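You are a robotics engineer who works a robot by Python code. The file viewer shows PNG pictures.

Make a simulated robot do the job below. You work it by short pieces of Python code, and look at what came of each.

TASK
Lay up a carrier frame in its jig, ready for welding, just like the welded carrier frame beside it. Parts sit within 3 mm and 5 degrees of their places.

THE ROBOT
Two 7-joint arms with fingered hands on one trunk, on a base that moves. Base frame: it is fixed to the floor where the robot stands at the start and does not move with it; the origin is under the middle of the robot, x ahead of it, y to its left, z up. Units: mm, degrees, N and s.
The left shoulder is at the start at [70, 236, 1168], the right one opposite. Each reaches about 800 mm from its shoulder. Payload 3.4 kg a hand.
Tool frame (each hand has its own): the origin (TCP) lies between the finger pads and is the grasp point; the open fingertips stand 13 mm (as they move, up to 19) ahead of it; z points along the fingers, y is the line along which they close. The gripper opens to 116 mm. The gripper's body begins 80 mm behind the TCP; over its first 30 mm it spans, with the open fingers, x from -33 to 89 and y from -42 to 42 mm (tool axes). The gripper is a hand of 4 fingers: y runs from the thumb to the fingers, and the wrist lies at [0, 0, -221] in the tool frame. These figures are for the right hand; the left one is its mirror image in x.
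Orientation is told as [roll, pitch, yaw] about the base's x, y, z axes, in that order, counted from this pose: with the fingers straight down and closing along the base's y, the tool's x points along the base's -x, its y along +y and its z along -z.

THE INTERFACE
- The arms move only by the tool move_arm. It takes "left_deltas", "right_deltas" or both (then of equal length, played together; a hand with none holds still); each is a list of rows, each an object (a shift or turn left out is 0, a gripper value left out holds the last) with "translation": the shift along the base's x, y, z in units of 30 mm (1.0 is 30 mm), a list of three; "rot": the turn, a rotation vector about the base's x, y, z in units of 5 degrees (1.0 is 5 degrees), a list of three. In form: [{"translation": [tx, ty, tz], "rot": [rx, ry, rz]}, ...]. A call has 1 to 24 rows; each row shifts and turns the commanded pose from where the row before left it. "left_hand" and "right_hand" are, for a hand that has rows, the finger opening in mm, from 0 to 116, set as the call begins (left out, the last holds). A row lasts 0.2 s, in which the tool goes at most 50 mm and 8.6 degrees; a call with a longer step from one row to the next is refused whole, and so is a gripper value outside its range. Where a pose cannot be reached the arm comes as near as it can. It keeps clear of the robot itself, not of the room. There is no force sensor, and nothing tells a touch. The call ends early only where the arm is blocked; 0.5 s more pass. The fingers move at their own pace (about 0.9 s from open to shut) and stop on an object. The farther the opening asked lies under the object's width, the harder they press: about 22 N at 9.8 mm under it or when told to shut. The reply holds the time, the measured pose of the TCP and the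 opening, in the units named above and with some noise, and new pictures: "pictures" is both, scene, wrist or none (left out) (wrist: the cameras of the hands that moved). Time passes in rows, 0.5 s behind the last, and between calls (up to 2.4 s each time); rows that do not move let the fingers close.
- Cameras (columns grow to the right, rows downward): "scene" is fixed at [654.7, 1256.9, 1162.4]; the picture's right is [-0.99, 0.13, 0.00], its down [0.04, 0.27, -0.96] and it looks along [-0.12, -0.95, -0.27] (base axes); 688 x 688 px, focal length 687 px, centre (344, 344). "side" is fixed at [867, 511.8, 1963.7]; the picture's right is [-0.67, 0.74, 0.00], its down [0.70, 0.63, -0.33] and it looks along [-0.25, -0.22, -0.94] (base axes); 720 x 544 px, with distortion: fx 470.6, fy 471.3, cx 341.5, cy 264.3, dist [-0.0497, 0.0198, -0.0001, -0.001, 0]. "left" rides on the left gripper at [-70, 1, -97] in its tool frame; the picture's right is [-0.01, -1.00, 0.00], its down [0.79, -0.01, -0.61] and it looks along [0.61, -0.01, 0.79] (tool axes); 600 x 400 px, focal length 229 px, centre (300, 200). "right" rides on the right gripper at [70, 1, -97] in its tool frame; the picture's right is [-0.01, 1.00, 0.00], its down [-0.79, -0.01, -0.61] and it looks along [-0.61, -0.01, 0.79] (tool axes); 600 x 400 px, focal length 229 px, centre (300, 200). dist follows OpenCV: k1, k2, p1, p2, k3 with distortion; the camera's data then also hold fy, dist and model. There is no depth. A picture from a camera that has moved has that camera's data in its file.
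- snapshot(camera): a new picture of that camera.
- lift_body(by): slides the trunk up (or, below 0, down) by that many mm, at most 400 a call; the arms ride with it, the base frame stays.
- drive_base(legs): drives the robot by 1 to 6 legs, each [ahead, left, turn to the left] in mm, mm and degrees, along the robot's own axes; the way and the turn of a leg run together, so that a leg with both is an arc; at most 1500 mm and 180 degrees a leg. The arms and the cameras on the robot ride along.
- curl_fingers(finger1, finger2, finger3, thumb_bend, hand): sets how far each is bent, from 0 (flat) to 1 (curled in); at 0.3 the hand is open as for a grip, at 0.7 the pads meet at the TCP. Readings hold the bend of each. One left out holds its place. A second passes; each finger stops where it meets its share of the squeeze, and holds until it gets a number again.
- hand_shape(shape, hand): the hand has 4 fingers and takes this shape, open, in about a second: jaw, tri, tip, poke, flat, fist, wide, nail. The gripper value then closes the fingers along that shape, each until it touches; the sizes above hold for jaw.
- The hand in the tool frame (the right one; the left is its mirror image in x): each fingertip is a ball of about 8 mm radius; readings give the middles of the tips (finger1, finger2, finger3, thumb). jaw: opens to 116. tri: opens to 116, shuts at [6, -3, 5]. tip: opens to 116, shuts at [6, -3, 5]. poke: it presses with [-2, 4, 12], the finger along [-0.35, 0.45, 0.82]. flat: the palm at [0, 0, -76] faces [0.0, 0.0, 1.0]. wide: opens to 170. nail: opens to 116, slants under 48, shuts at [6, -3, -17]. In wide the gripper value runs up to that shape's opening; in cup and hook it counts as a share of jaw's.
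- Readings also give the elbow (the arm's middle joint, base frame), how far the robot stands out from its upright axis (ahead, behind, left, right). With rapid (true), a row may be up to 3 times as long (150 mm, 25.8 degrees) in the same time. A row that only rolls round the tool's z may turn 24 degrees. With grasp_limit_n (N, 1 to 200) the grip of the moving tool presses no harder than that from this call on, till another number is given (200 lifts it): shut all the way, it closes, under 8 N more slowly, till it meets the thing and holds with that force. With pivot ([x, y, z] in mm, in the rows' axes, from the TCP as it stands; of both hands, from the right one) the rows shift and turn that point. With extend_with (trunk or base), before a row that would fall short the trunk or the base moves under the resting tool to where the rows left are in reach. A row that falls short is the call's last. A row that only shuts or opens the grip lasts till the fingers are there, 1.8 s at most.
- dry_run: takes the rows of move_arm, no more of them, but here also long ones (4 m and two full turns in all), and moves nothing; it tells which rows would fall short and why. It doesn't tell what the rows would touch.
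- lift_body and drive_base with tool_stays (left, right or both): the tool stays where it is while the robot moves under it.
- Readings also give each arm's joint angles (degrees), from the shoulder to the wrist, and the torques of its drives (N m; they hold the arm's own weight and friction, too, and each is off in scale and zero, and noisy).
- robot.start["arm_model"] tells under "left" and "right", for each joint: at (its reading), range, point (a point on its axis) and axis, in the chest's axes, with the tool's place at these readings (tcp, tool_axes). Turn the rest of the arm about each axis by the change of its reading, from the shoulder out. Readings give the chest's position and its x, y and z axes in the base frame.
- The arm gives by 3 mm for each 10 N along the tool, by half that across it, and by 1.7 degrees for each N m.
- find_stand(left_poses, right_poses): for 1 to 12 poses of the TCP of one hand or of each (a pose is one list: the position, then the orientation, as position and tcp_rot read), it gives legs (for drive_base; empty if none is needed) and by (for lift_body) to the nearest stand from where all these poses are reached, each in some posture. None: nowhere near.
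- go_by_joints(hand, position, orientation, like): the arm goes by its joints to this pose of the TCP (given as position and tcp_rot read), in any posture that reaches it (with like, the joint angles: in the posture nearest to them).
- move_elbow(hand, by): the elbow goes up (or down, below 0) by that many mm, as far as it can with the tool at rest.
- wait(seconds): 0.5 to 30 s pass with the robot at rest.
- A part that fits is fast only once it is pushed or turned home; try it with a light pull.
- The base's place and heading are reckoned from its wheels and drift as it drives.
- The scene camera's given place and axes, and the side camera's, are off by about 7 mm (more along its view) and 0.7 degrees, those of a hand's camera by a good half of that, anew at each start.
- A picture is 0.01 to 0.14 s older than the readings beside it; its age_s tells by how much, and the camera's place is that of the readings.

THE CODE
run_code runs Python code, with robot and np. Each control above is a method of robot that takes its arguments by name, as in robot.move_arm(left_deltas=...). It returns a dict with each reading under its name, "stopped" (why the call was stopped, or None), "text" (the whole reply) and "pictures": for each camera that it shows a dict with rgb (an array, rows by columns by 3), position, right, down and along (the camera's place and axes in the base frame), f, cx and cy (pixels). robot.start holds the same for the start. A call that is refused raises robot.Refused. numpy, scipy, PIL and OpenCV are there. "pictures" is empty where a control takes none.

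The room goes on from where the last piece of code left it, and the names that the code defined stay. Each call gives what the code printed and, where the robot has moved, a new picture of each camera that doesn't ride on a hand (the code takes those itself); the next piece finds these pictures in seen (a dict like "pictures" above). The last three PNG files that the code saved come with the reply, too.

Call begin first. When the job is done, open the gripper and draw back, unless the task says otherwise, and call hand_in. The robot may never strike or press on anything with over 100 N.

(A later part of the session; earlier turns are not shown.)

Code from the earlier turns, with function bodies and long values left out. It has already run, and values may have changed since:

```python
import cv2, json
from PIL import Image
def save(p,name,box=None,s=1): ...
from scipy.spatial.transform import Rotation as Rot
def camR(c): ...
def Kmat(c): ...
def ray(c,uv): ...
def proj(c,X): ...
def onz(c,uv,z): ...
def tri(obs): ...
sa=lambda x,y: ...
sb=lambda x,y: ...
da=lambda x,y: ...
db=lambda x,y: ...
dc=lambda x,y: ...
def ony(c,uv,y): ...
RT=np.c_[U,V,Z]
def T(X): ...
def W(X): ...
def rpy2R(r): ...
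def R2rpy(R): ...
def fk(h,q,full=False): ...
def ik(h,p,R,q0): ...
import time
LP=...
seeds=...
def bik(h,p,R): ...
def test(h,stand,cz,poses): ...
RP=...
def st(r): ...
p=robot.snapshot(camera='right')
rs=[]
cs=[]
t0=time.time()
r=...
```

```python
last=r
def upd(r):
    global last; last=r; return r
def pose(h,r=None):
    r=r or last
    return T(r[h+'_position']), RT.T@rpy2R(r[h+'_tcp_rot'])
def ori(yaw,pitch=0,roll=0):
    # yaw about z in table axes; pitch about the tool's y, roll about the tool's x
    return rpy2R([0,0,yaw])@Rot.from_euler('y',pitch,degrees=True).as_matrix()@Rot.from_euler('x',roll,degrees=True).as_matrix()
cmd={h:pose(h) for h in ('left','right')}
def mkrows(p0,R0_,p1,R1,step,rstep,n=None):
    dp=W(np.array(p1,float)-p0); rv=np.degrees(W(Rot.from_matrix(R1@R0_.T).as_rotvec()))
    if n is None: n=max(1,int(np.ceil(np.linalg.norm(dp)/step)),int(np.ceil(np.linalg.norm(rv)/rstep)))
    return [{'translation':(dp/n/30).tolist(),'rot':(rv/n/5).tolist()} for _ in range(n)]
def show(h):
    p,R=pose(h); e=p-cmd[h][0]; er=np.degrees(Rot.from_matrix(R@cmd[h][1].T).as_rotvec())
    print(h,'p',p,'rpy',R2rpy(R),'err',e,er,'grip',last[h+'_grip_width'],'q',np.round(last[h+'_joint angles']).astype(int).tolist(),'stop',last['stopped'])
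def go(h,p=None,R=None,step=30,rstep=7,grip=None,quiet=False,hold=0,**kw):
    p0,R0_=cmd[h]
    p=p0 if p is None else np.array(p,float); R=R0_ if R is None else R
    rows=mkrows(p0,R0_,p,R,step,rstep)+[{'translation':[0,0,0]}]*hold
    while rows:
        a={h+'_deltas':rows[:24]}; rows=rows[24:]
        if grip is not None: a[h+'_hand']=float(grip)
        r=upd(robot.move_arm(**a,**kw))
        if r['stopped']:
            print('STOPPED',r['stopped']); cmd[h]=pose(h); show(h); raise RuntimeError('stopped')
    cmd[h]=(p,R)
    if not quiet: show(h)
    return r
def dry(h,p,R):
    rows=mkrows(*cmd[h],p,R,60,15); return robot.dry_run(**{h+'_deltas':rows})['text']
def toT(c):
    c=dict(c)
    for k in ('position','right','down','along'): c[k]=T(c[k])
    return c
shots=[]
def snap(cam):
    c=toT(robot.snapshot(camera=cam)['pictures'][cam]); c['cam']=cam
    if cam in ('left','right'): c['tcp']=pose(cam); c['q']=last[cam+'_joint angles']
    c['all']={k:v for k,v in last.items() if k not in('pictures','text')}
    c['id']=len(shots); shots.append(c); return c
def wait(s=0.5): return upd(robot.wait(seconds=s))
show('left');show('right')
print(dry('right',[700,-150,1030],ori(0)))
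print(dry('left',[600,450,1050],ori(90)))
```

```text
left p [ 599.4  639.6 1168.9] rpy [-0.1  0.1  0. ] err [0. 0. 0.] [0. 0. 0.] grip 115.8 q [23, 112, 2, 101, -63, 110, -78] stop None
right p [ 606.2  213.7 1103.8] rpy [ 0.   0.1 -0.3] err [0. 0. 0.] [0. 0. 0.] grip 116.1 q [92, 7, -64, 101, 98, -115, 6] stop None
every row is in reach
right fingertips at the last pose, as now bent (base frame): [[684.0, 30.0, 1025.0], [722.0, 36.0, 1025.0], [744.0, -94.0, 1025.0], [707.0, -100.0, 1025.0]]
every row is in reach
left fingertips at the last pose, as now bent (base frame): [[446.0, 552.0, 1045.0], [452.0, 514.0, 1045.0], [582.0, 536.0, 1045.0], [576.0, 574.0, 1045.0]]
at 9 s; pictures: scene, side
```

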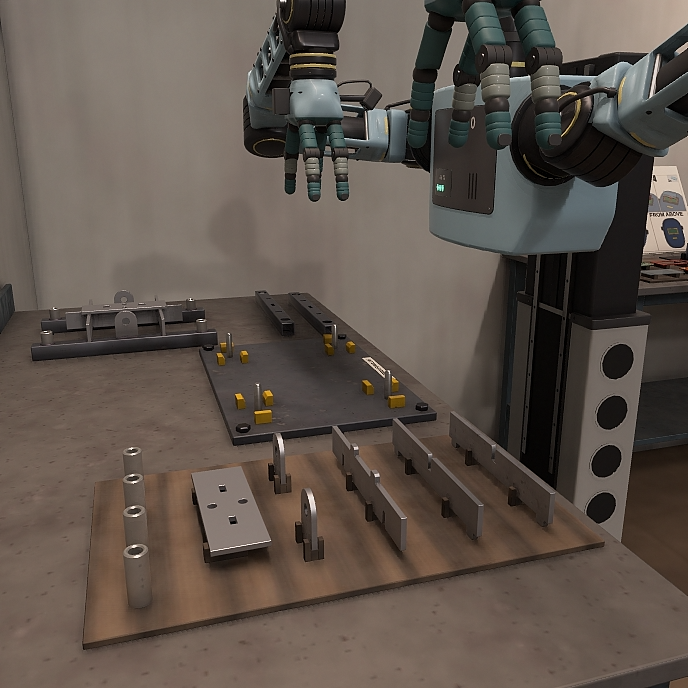

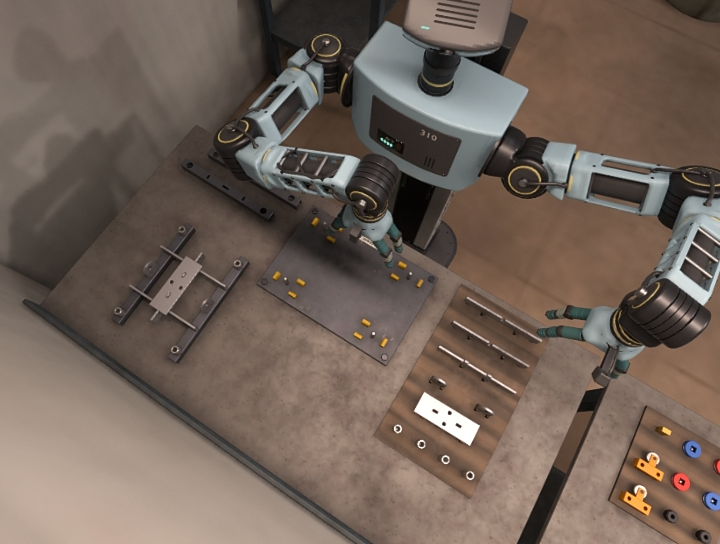

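```python
upd(robot.hand_shape(shape='wide',hand='right'))
go('right',[700,-150,1030],ori(0))
go('right',[760,-150,960],ori(0)); c=snap('right'); save(c,'a.png',s=2)
go('right',[850,-150,960],ori(0)); c=snap('right'); save(c,'b.png',s=2)
go('right',[860,-50,960],ori(-90)); c=snap('right'); save(c,'c.png',s=2)
```

```text
right p [ 698.6 -153.1 1028.5] rpy [ 0.   0.1 -0.3] err [-1.4 -3.1 -1.5] [ 0.   0.1 -0.3] grip 170.1 q [92, 71, -78, 107, 95, -103, -54] stop None
right p [ 757.  -150.9  959.7] rpy [ 0.   0.2 -0.3] err [-3.  -0.9 -0.3] [ 0.   0.2 -0.3] grip 170.1 q [85, 62, -82, 93, 88, -94, -59] stop None
right p [ 846.9 -151.   961.7] rpy [-0.   0.3 -0.3] err [-3.1 -1.   1.7] [ 0.   0.3 -0.3] grip 170.1 q [88, 43, -84, 61, 87, -94, -72] stop None
right p [858.5 -51.9 958.2] rpy [ -0.2  -0.3 -89.8] err [-1.5 -1.9 -1.8] [-0.3  0.2  0.2] grip 170.1 q [88, 31, -84, 60, 86, -94, 28] stop None
at 20 s; pictures: scene, side, a.png, b.png, c.png
```

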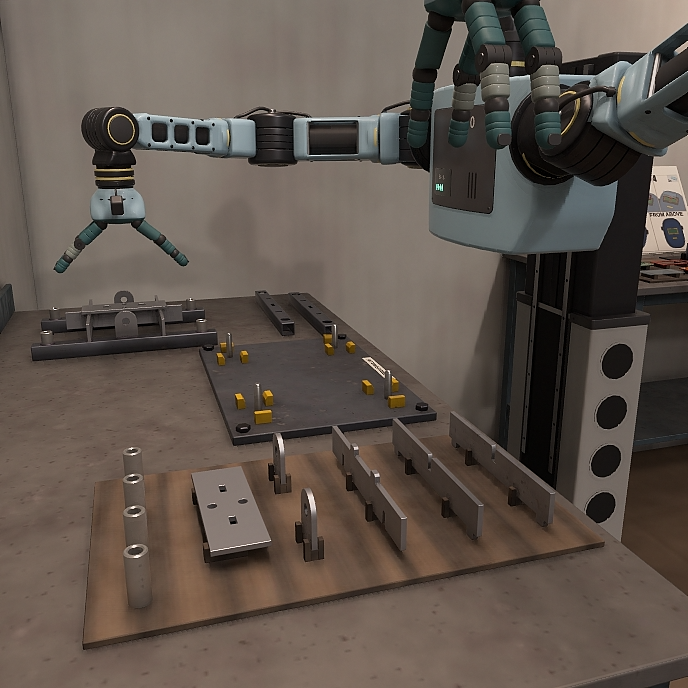

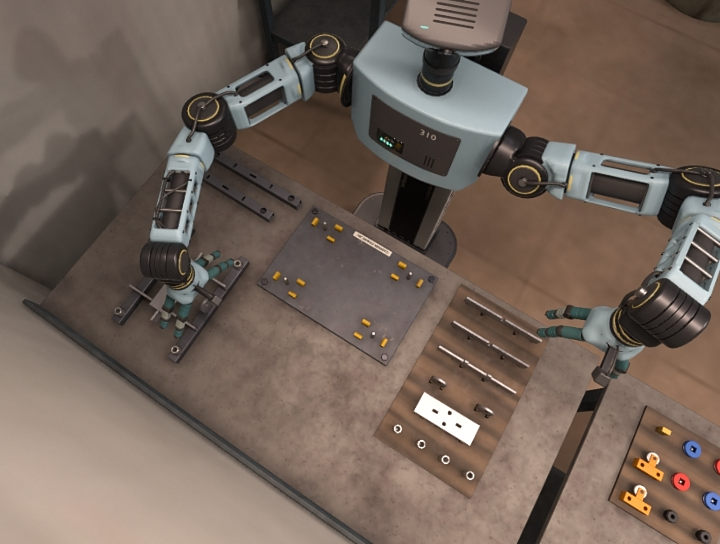

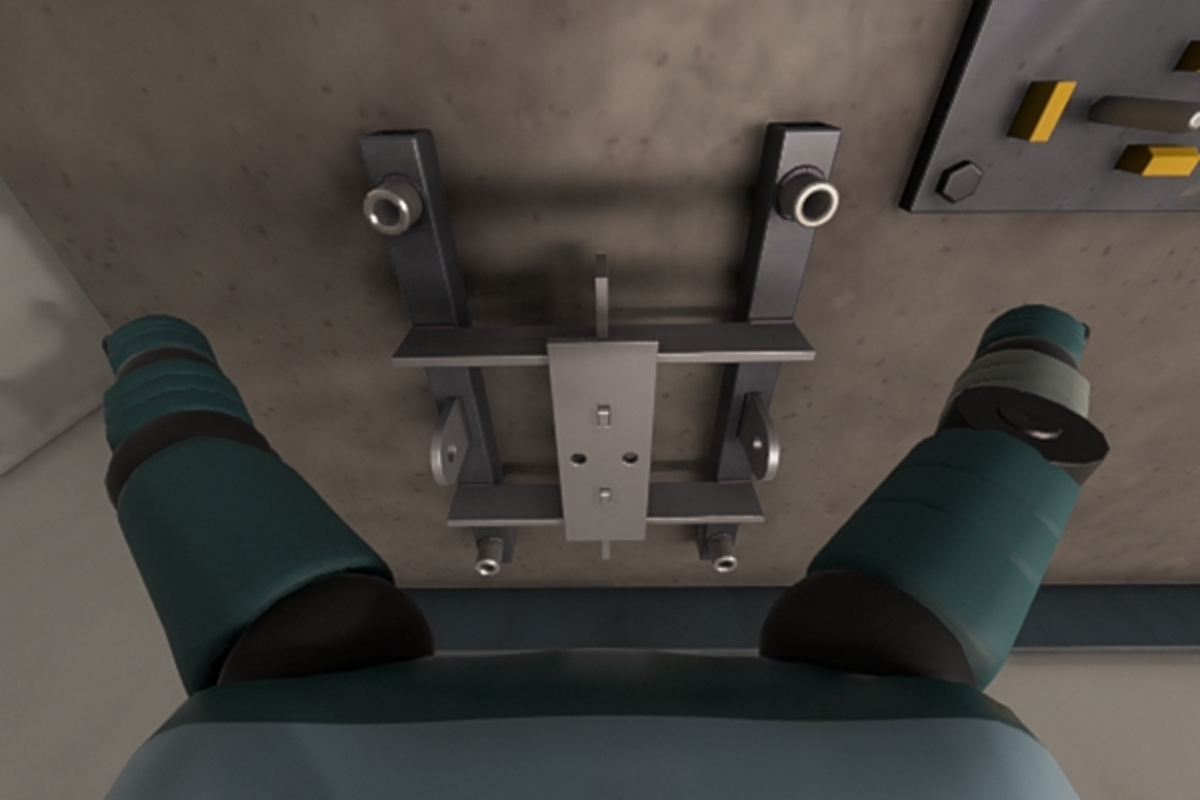

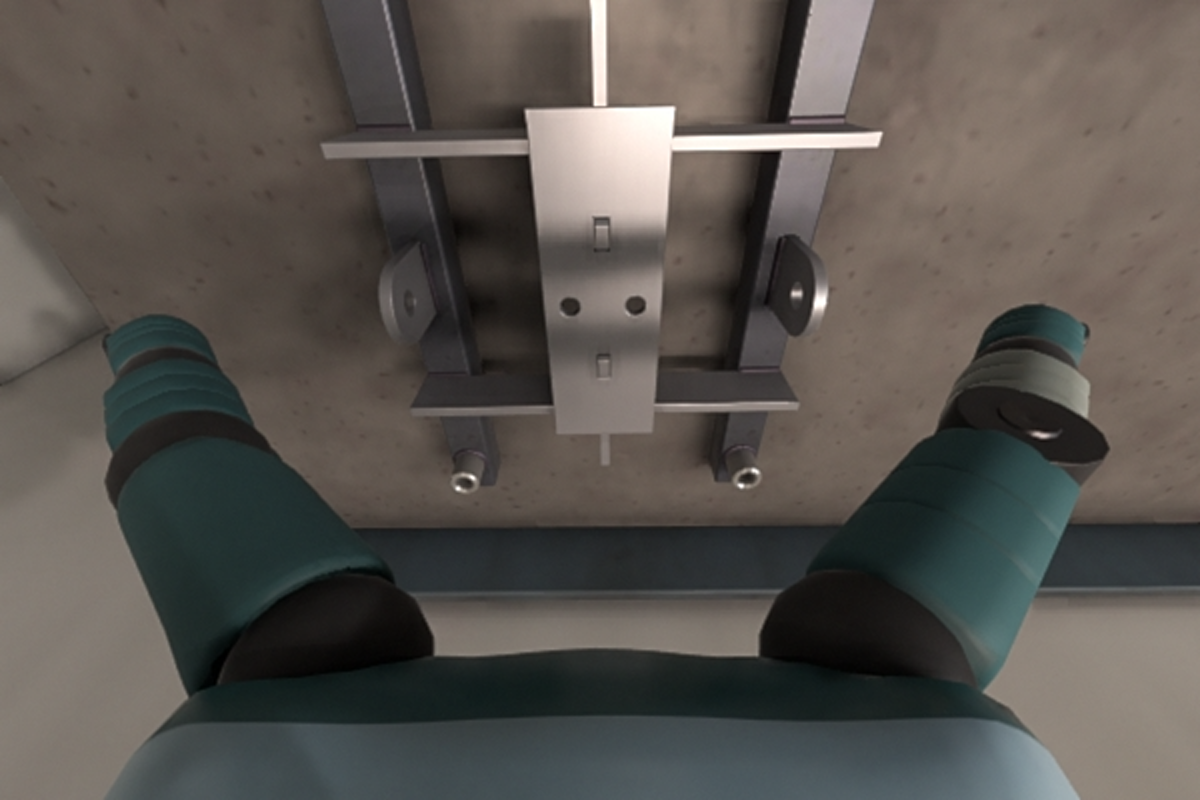

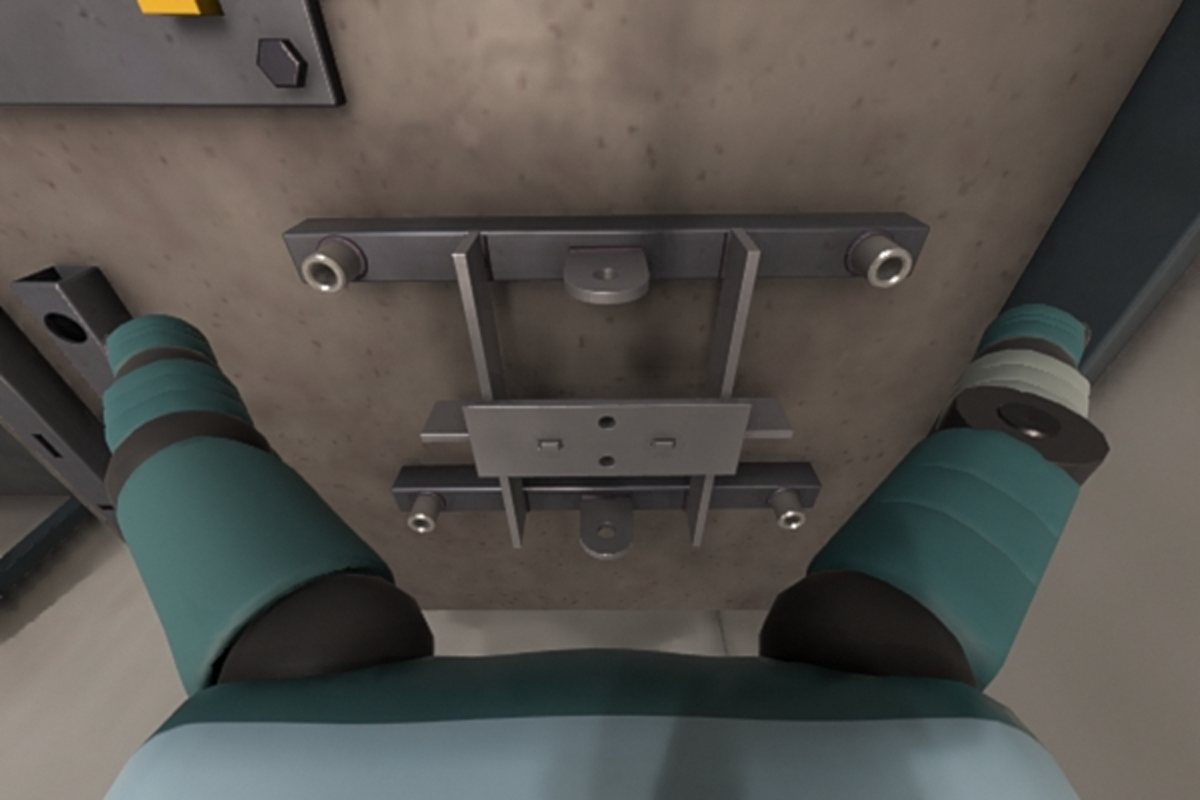

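```python
go('right',[700,-100,980],ori(-90))
go('right',[560,-130,930],ori(-90)); c=snap('right'); save(c,'a.png',s=2)
go('right',[560,-200,930],ori(0)); c=snap('right'); save(c,'b.png',s=2)
go('right',[560,-90,900],ori(0)); c=snap('right'); save(c,'c.png',s=2)
```

```text
right p [ 700.1 -103.3  977.7] rpy [ -0.1  -0.3 -89.7] err [ 0.1 -3.3 -2.3] [-0.3  0.1  0.3] grip 170.1 q [86, 67, -81, 112, 91, -96, 44] stop None
right p [ 558.6 -133.9  929.8] rpy [ -0.1  -0.3 -89.8] err [-1.4 -3.9 -0.2] [-0.3  0.1  0.2] grip 170.1 q [78, 97, -82, 142, 88, -87, 45] stop None
right p [ 557.4 -202.8  929.1] rpy [-0.2  0.2  0.1] err [-2.6 -2.8 -0.9] [-0.2  0.2  0.1] grip 170.1 q [78, 107, -82, 136, 90, -85, -61] stop None
right p [557.4 -93.1 901.3] rpy [-0.4  0.2  0.1] err [-2.6 -3.1  1.3] [-0.4  0.2  0.1] grip 170.1 q [73, 88, -83, 144, 82, -85, -34] stop None
at 28 s; pictures: scene, side, a.png, b.png, c.png
```

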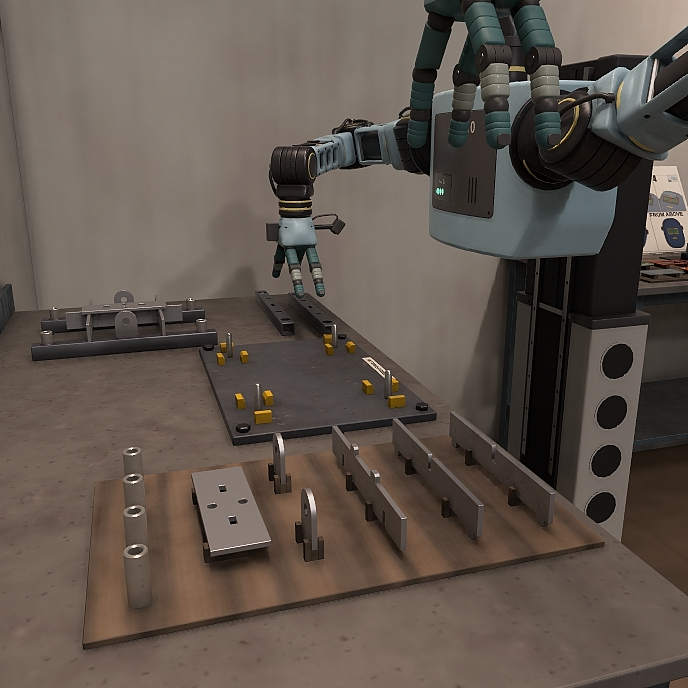

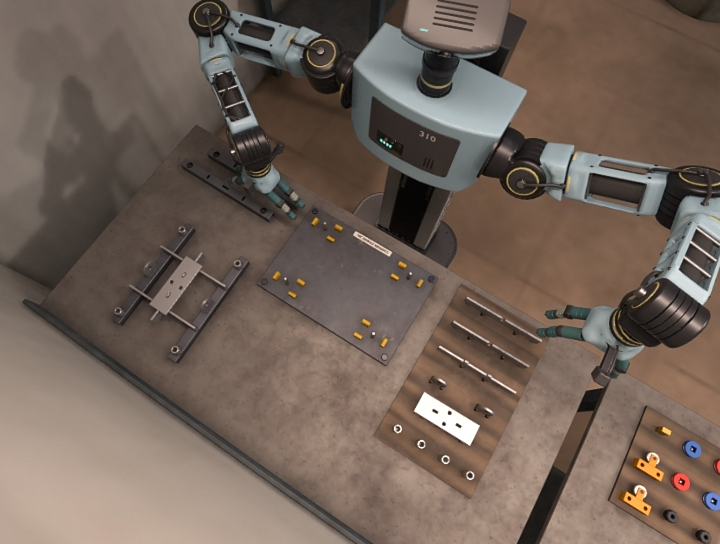

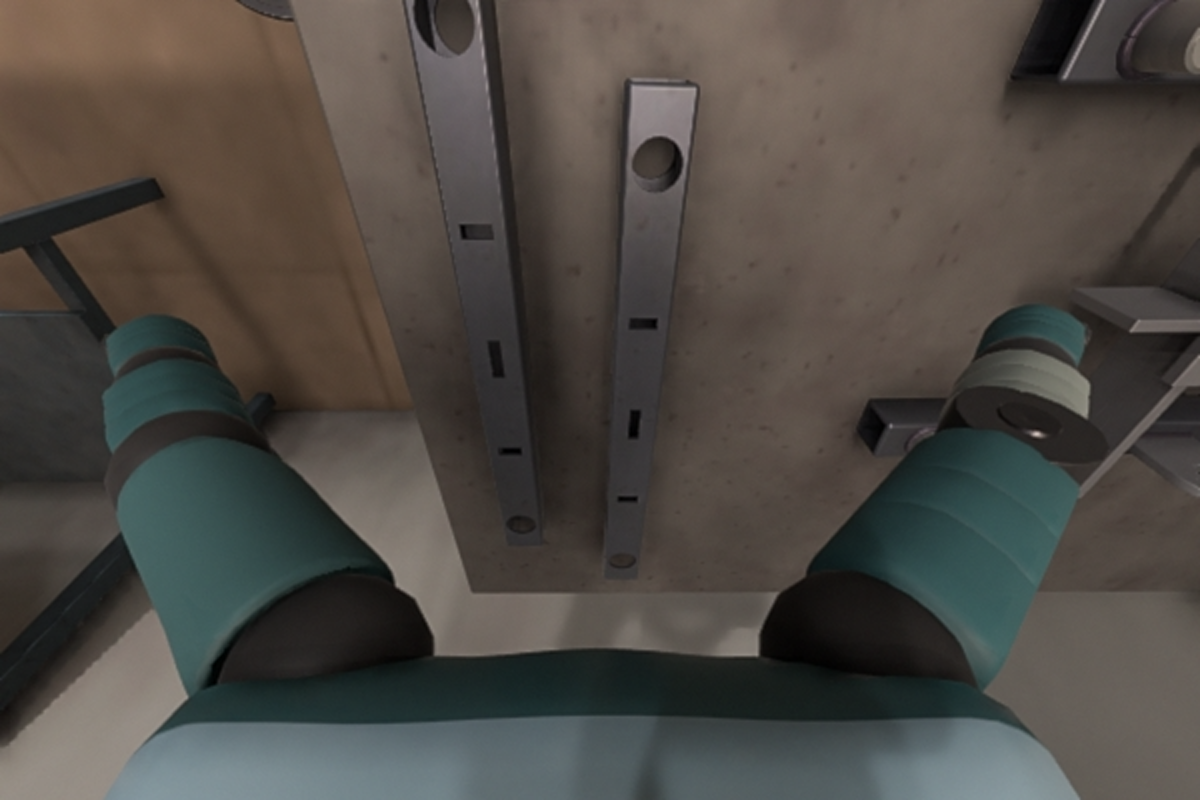

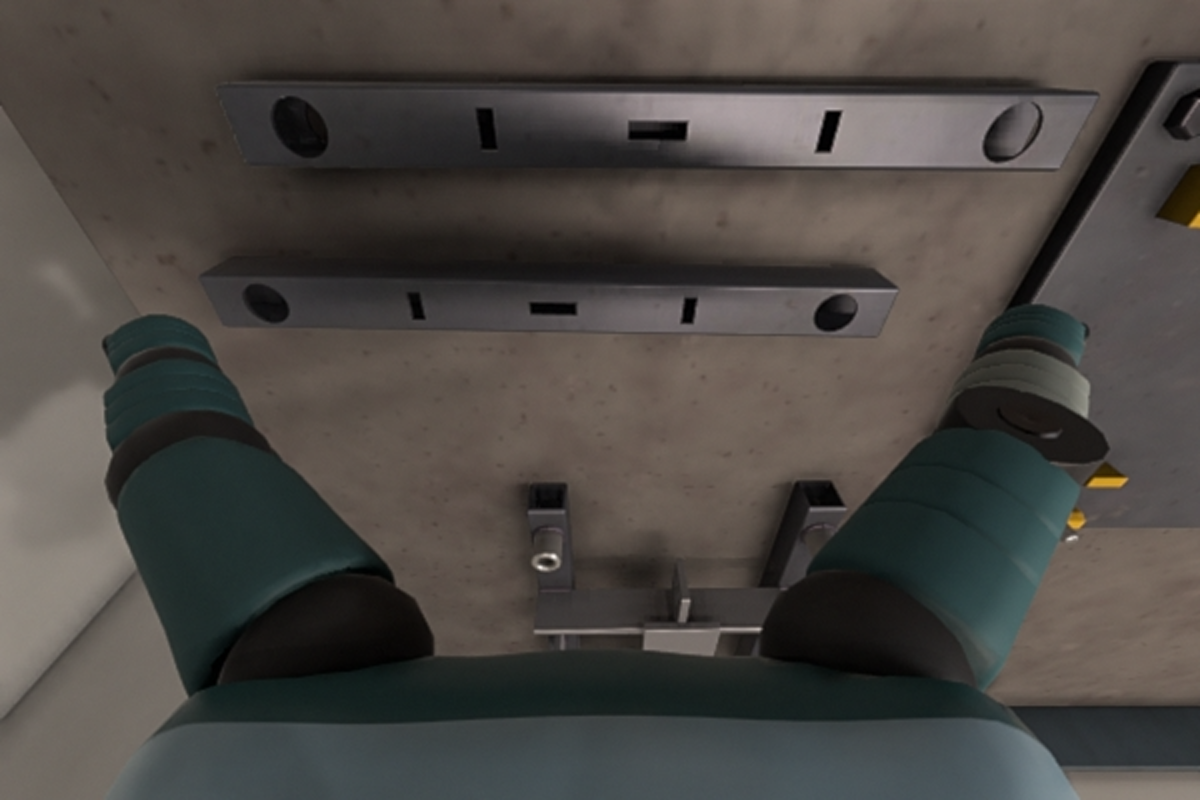

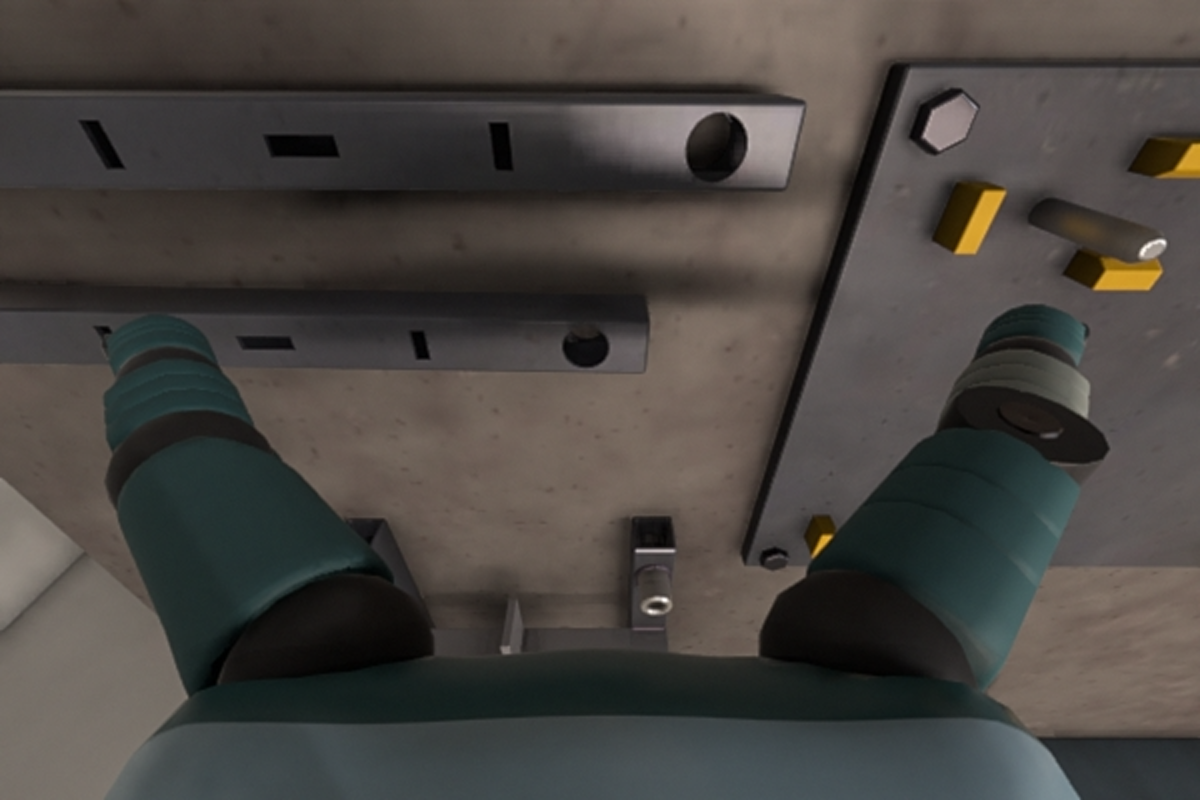

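```python
def snap(cam):
    c=toT(robot.snapshot(camera=cam)['pictures'][cam]); c['cam']=cam
    if cam in ('left','right'): c['tcp']=pose(cam); c['q']=last[cam+'_joint angles']; c['cmd']=cmd[cam]
    c['all']={k:v for k,v in last.items() if k not in('pictures','text')}
    c['id']=len(shots); shots.append(c); return c
def mosaic(cs,name,cols=2,s=1):
    ims=[cv2.resize(c['rgb'] if isinstance(c,dict) else c,None,fx=s,fy=s,interpolation=cv2.INTER_CUBIC) for c in cs]
    H=max(i.shape[0] for i in ims);Wd=max(i.shape[1] for i in ims)
    ims=[np.pad(i,((0,H-i.shape[0]),(0,Wd-i.shape[1]),(0,0))) for i in ims]
    while len(ims)%cols: ims.append(np.zeros_like(ims[0]))
    Image.fromarray(np.vstack([np.hstack(ims[i:i+cols]) for i in range(0,len(ims),cols)])).save(name)
go('right',[575,-90,970],ori(0))
cs=[]
for p,R in [([575,180,950],ori(0)),([590,90,930],ori(0,-10)),([620,150,930],ori(45)),([632,90,930],ori(90)),([660,130,960],ori(90,-20)),([620,200,960],ori(0,-20,10)),([610,200,930],ori(-45)),([632,250,930],ori(-90)),([660,200,950],ori(-90,-15,-10)),([700,200,960],ori(-130))]:
    go('right',p,R); wait(); cs.append(snap('right'))
mosaic(cs[:6],'a.png');mosaic(cs[6:],'b.png'); print([c['id'] for c in cs], last['chest position'])
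```

```text
right p [571.4 -93.  969.4] rpy [-0.3  0.2  0. ] err [-3.6 -3.  -0.6] [-0.3  0.2  0. ] grip 170.1 q [80, 86, -73, 141, 95, -95, -35] stop None
right p [573.6 177.4 948. ] rpy [-0.2  0.1 -0. ] err [-1.4 -2.6 -2. ] [-0.2  0.1  0. ] grip 170.1 q [83, 21, -84, 121, 87, -97, 9] stop None
right p [588.8  88.1 927.8] rpy [  0.  -10.    0.3] err [-1.2 -1.9 -2.2] [ 0.  -0.   0.3] grip 170.1 q [84, 43, -88, 138, 75, -93, 5] stop None
right p [617.9 148.3 929.2] rpy [ 0.2  0.  44.9] err [-2.1 -1.7 -0.8] [ 0.1  0.1 -0.1] grip 170.1 q [84, 28, -87, 117, 86, -92, -46] stop None
right p [631.5  89.4 928.7] rpy [-0.2 -0.2 90.1] err [-0.5 -0.6 -1.3] [ 0.2 -0.2  0.1] grip 170.1 q [86, 40, -88, 122, 87, -91, -99] stop None
right p [657.7 128.2 958.3] rpy [  0.1 -20.   90.1] err [-2.3 -1.8 -1.7] [-0.   0.1  0.1] grip 170.1 q [80, 45, -80, 119, 92, -77, -108] stop None
right p [617.6 196.9 959. ] rpy [ -9.9 -20.   -0.1] err [-2.4 -3.1 -1. ] [ 0.1 -0.  -0.1] grip 170.1 q [94, 8, -95, 116, 76, -100, 18] stop None
right p [606.2 197.  929.2] rpy [  0.   -0.1 -45. ] err [-3.8 -3.  -0.8] [-0.1 -0.1  0. ] grip 170.1 q [82, 17, -87, 112, 83, -93, 49] stop None
right p [629.9 248.4 928. ] rpy [ -0.2  -0.3 -90. ] err [-2.1 -1.6 -2. ] [-0.3  0.2 -0. ] grip 170.1 q [81, 6, -86, 97, 82, -94, 90] stop None
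right p [656.9 197.3 948.7] rpy [  9.9 -15.3 -90. ] err [-3.1 -2.7 -1.3] [-0.3  0.1 -0. ] grip 170.1 q [90, 5, -93, 98, 80, -103, 91] stop None
right p [697.8 197.8 959.3] rpy [   0.    -0.4 -130.2] err [-2.2 -2.2 -0.7] [-0.3  0.3 -0.2] grip 170.1 q [87, 14, -86, 91, 88, -94, 117] stop None
[6, 7, 8, 9, 10, 11, 12, 13, 14, 15] [227.2, 226.8, 1173.0]
at 54 s; pictures: scene, side, a.png, b.png
```

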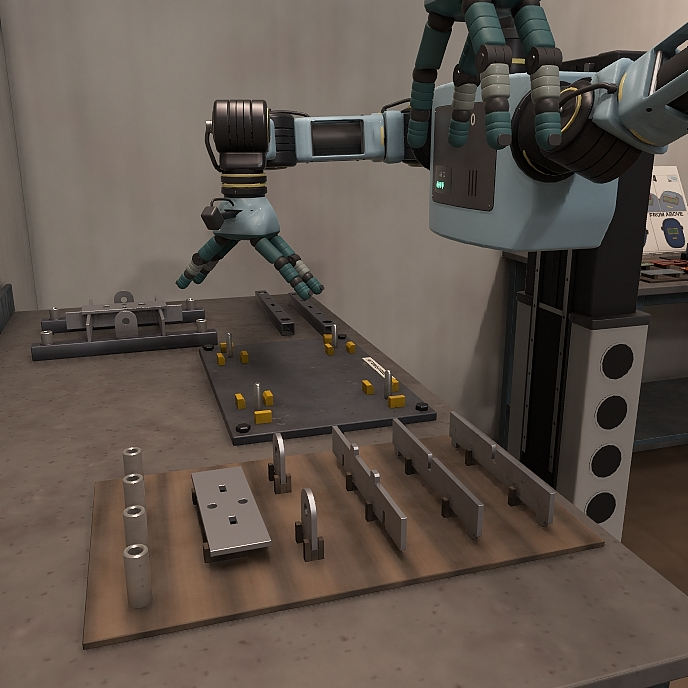

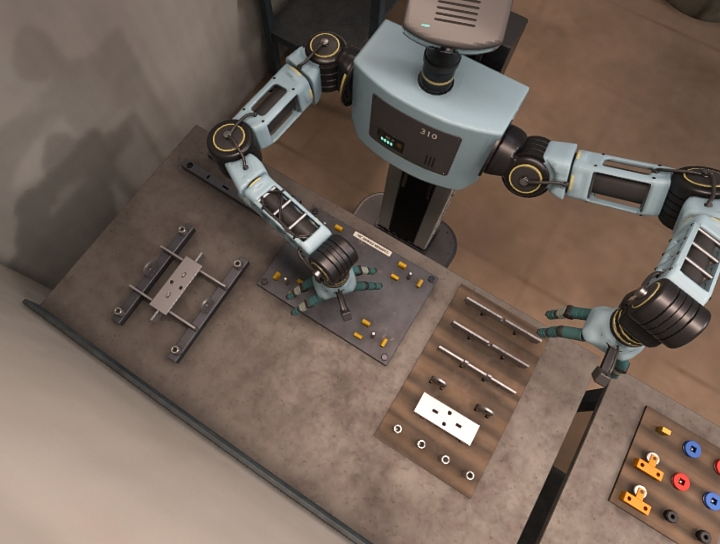

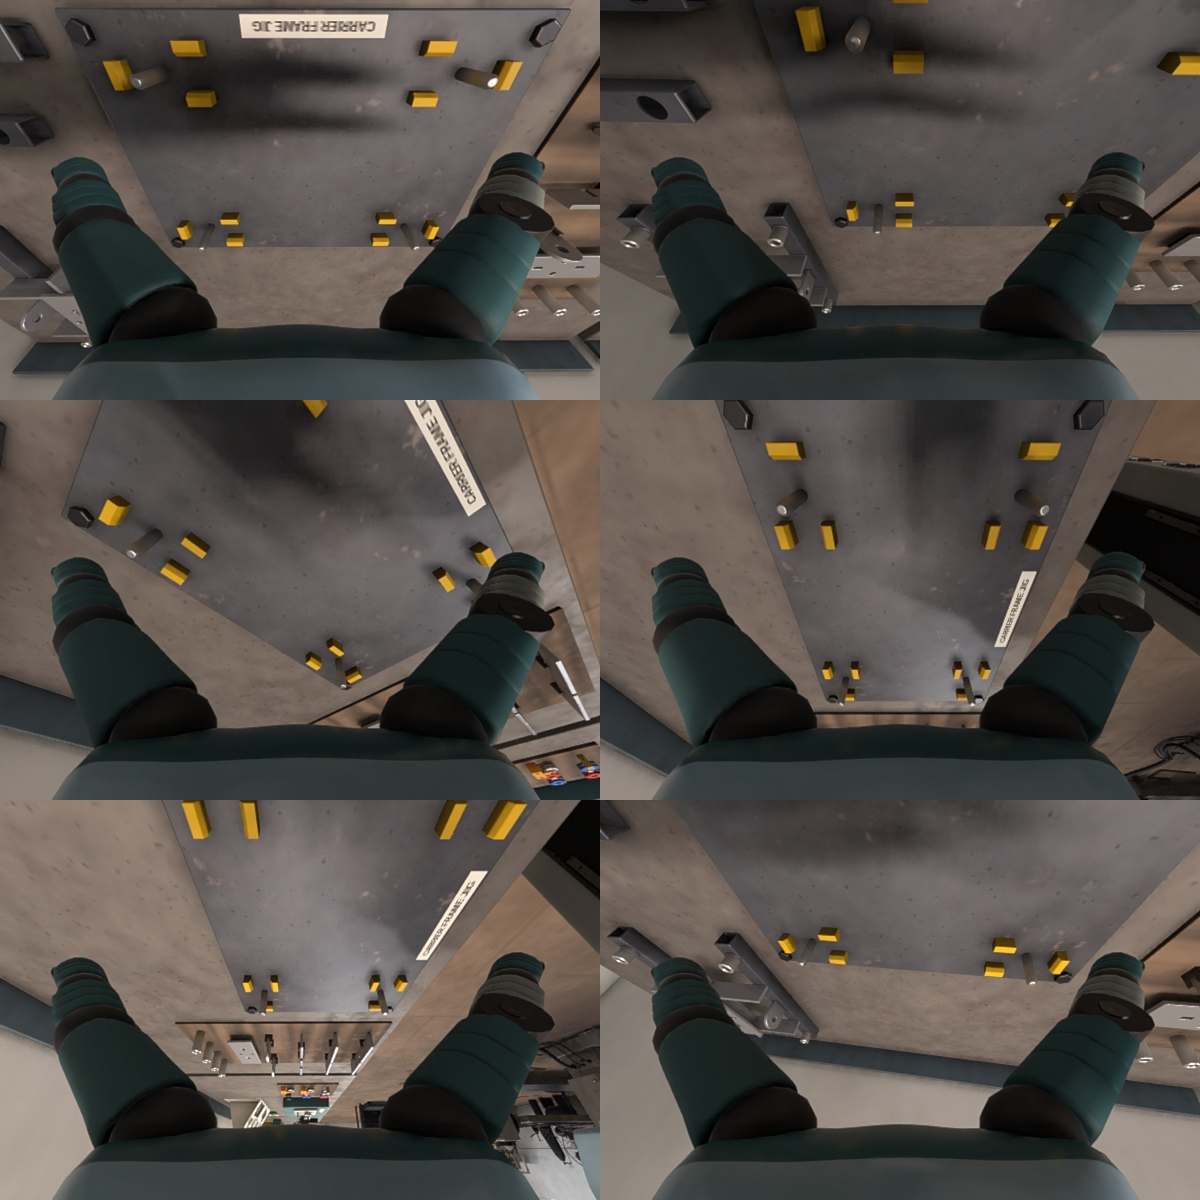

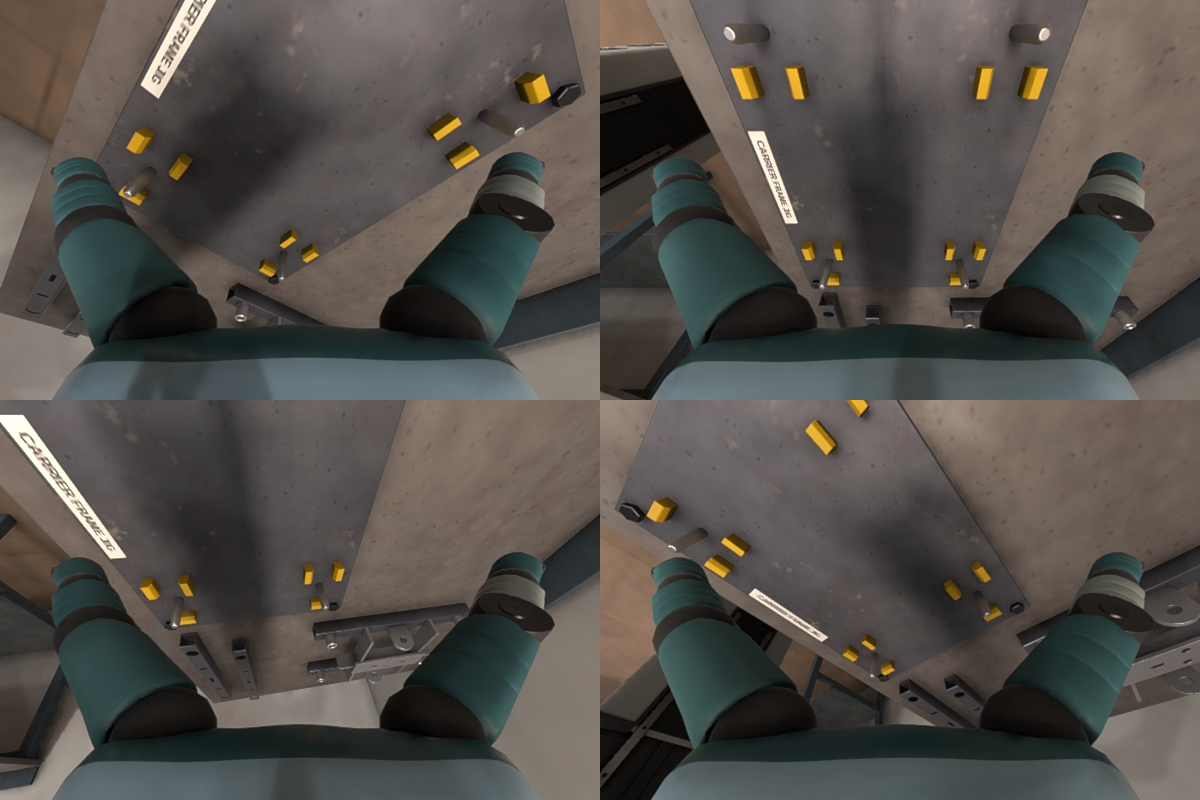

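```python
go('right',[680,-150,1000],ori(-90))
upd(robot.hand_shape(shape='wide',hand='left'))
go('left',[640,560,1020],ori(90))
cs=[]
for p,R in [([632,330,960],ori(90,15)),([632,250,930],ori(90)),([690,250,940],ori(45)),([730,190,960],ori(0,-10)),([680,250,950],ori(45,-15,10)),([600,250,950],ori(135,0,0)),([600,200,950],ori(170,0,0)),([620,200,950],ori(90,-20,-10))]:
    go('left',p,R); wait(); cs.append(snap('left'))
mosaic(cs[:4],'a.png');mosaic(cs[4:],'b.png'); print([c['id'] for c in cs], last['chest position'])
```

```text
right p [ 680.3 -152.7  997.9] rpy [ -0.2  -0.2 -90.2] err [ 0.3 -2.7 -2.1] [-0.2  0.2 -0.2] grip 170.1 q [87, 76, -78, 113, 93, -99, 37] stop None
left p [ 639.2  561.  1019.6] rpy [ 0.1 -0.1 89.7] err [-0.8  1.  -0.4] [ 0.1  0.1 -0.3] grip 169.1 q [0, 126, -6, 118, -59, 70, 21] stop None
left p [630.1 328.6 960.2] rpy [-0.2 14.7 89.8] err [-1.9 -1.4  0.2] [ 0.3 -0.2 -0.1] grip 169.2 q [-36, 135, 32, 129, -59, 46, 53] stop None
left p [629.7 260.2 933.1] rpy [-0.2  2.  89.9] err [-2.3 10.2  3.1] [-2.  -0.2 -0.1] grip 169.2 q [-66, 147, 63, 121, -79, 66, 81] stop None
left p [650.8 262.7 939.3] rpy [-0.3  2.6 73.6] err [-39.2  12.7  -0.7] [-2.4  1.1 28.6] grip 169.2 q [-66, 146, 64, 117, -77, 68, 60] stop None
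left p [651.6 263.4 937.9] rpy [-0.2  2.7 72.8] err [-78.4  73.4 -22.1] [-8.2 10.8 72.5] grip 169.2 q [-66, 147, 64, 117, -76, 68, 59] stop None
left p [600.3 323.8 931. ] rpy [ -8.4  10.1 114.6] err [-79.7  73.8 -19. ] [-26.    6.4  68.5] grip 168.8 q [-50, 131, 45, 144, -98, 57, 115] stop None
left p [596.3 323.8 929.5] rpy [ -7.2  10.6 121.1] err [ -3.7  73.8 -20.5] [ -3.9 -12.2 -13.2] grip 168.8 q [-50, 131, 46, 144, -97, 57, 122] stop None
left p [597.9 271.2 929.2] rpy [ -7.   10.6 156.4] err [ -2.1  71.2 -20.8] [  3.6 -12.2 -12.9] grip 168.8 q [-66, 147, 64, 137, -98, 72, 169] stop None
left p [610.2 275.7 931.6] rpy [ -1.   -2.6 108. ] err [ -9.8  75.7 -18.4] [-15.5 -13.4  15.6] grip 168.9 q [-66, 147, 64, 126, -80, 71, 104] stop None
[16, 17, 18, 19, 20, 21, 22, 23] [227.1, 223.1, 1171.0]
at 79 s; pictures: scene, side, a.png, b.png
```

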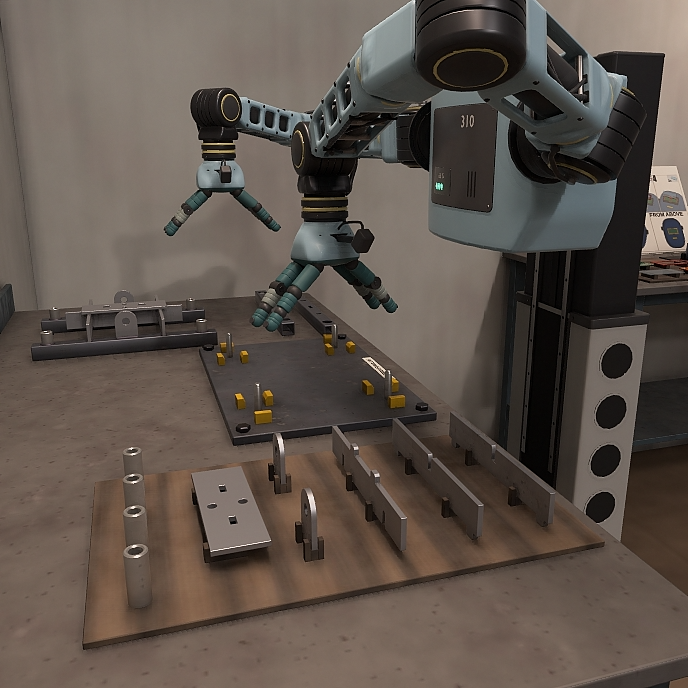

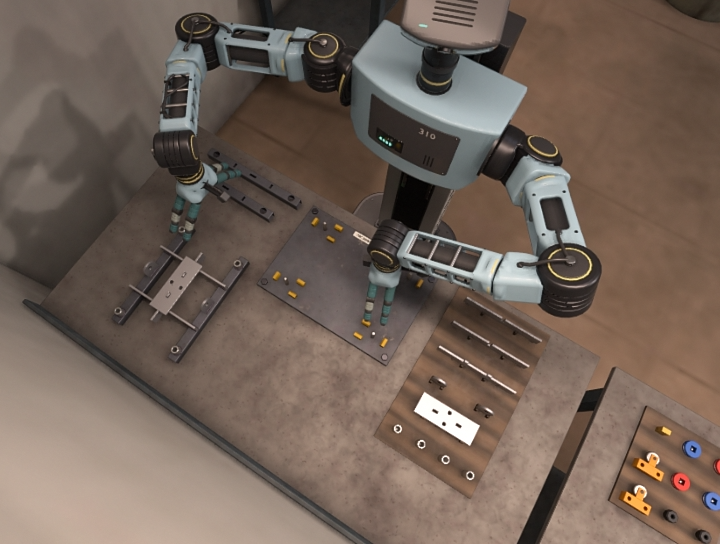

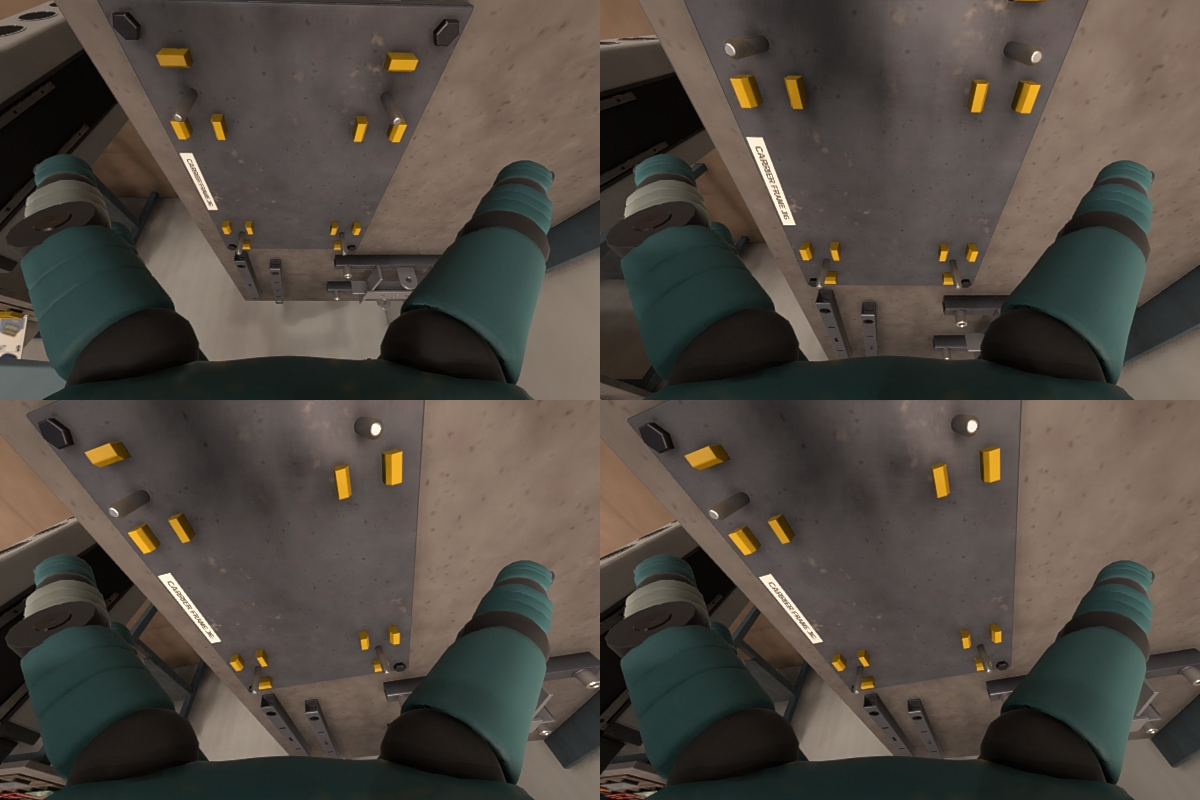

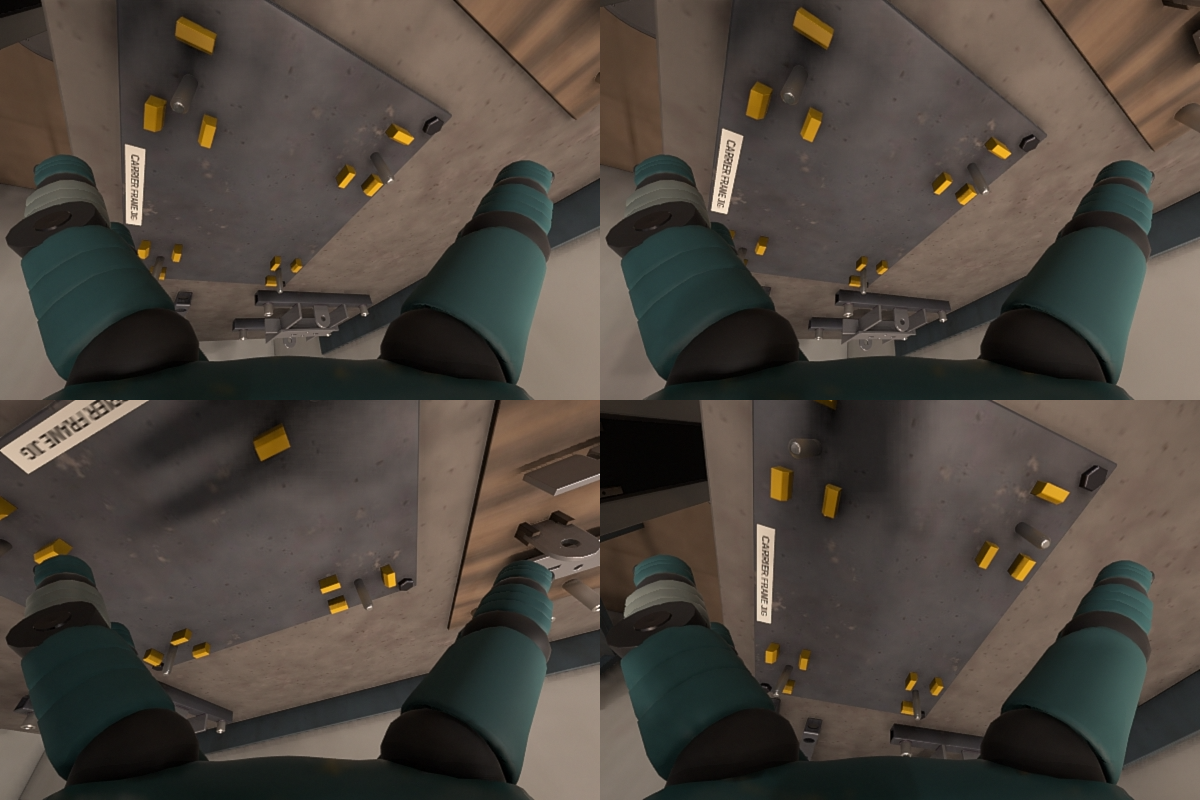

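```python
print(last['text'])
def go(h,p=None,R=None,step=30,rstep=7,grip=None,quiet=False,hold=0,tol=7,**kw):
    p0,R0_=cmd[h]
    p=p0 if p is None else np.array(p,float); R=R0_ if R is None else R
    rows=mkrows(p0,R0_,p,R,step,rstep)+[{'translation':[0,0,0]}]*hold
    while rows:
        a={h+'_deltas':rows[:24]}; rows=rows[24:]
        if grip is not None: a[h+'_hand']=float(grip)
        r=upd(robot.move_arm(**a,**kw))
        extra=[l for l in r['text'].split('\n') if not l.startswith(('left_','right_','time_s','trunk travel','robot x','stands out','chest '))]
        if extra: print(extra)
        if r['stopped'] or any('short' in l for l in extra):
            print('STOPPED',r['stopped']); cmd[h]=(p,R); show(h); cmd[h]=pose(h); raise RuntimeError('stopped')
    cmd[h]=(p,R)
    pp,RR=pose(h)
    if np.linalg.norm(pp-p)>tol or np.degrees(Rot.from_matrix(RR@R.T).magnitude())>3.5:
        show(h); raise RuntimeError('off target')
    if not quiet: show(h)
    return r
def gj(h,p,R,like):
    r=upd(robot.go_by_joints(hand=h,position=W(p).tolist(),orientation=R2rpy(RT@R).tolist(),like=list(like)))
    cmd[h]=(np.array(p,float),R); show(h); return r
cmd['left']=pose('left')
go('left',[660,380,1040],ori(90))
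gj('left',[720,420,1040],ori(90),[85,50,-80,100,-90,95,30])
```

```text
time_s: 78.5
left_position: [555.2, 374.8, 931.8]
left_tcp_rot: [-1.0, -2.6, 117.7]
left_grip_width: 168.9
left_shape: wide
left_bend: [0.0, 0.0, 0.0, 0.0]
left_fingertips: [[-18.4, 94.0, -13.0], [18.5, 94.1, -12.6], [19.4, -94.3, -13.0], [-18.5, -95.0, -14.5]]
left_joint angles: [-65.5, 146.8, 63.5, 125.5, -80.2, 71.3, 103.9]
left_joint torques: [10.43, 0.32, 5.57, -0.63, -0.04, 0.12, -0.02]
left_elbow: [455.3, 633.3, 1258.6]
right_position: [696.8, -37.6, 996.6]
right_tcp_rot: [-0.1, -0.2, -80.6]
right_grip_width: 170.1
right_shape: wide
right_bend: [0.0, 0.0, 0.0, 0.0]
right_fingertips: [[19.2, 94.7, -14.2], [-18.8, 94.0, -13.5], [-18.2, -93.8, -12.9], [19.5, -95.9, -14.1]]
right_joint angles: [87.1, 75.6, -77.9, 113.1, 92.8, -99.0, 37.7]
right_joint torques: [8.48, 0.58, 5.96, 0.16, 0.05, -0.18, 0.0]
right_elbow: [469.9, -233.1, 1173.4]
trunk travel left (down, up): [-679.0, 261.0]
robot x, y, heading: [222.9, 221.7, 9.4]
stands out: [528.0, 263.0, 433.0, 562.0]
chest position: [227.1, 223.1, 1171.0]
chest axes: [[0.9862, 0.1654, -0.0024], [-0.1654, 0.9862, 0.0009], [0.0025, -0.0005, 1.0]]
["left joints allow a turn about the tool's z of: [230.0, -120.0]"]
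left p [ 659.3  381.  1039.3] rpy [-0.1  0.1 90.1] err [-0.7  1.  -0.7] [-0.1 -0.1  0.1] grip 168.9 q [-46, 127, 58, 120, -66, 83, 58] stop None
left p [ 720.2  421.1 1040.1] rpy [-0.1  0.1 90.2] err [0.2 1.1 0.1] [-0.1 -0.1  0.2] grip 169.2 q [103, 57, -91, 105, -80, 97, 50] stop None
at 84 s; pictures: scene, side
```

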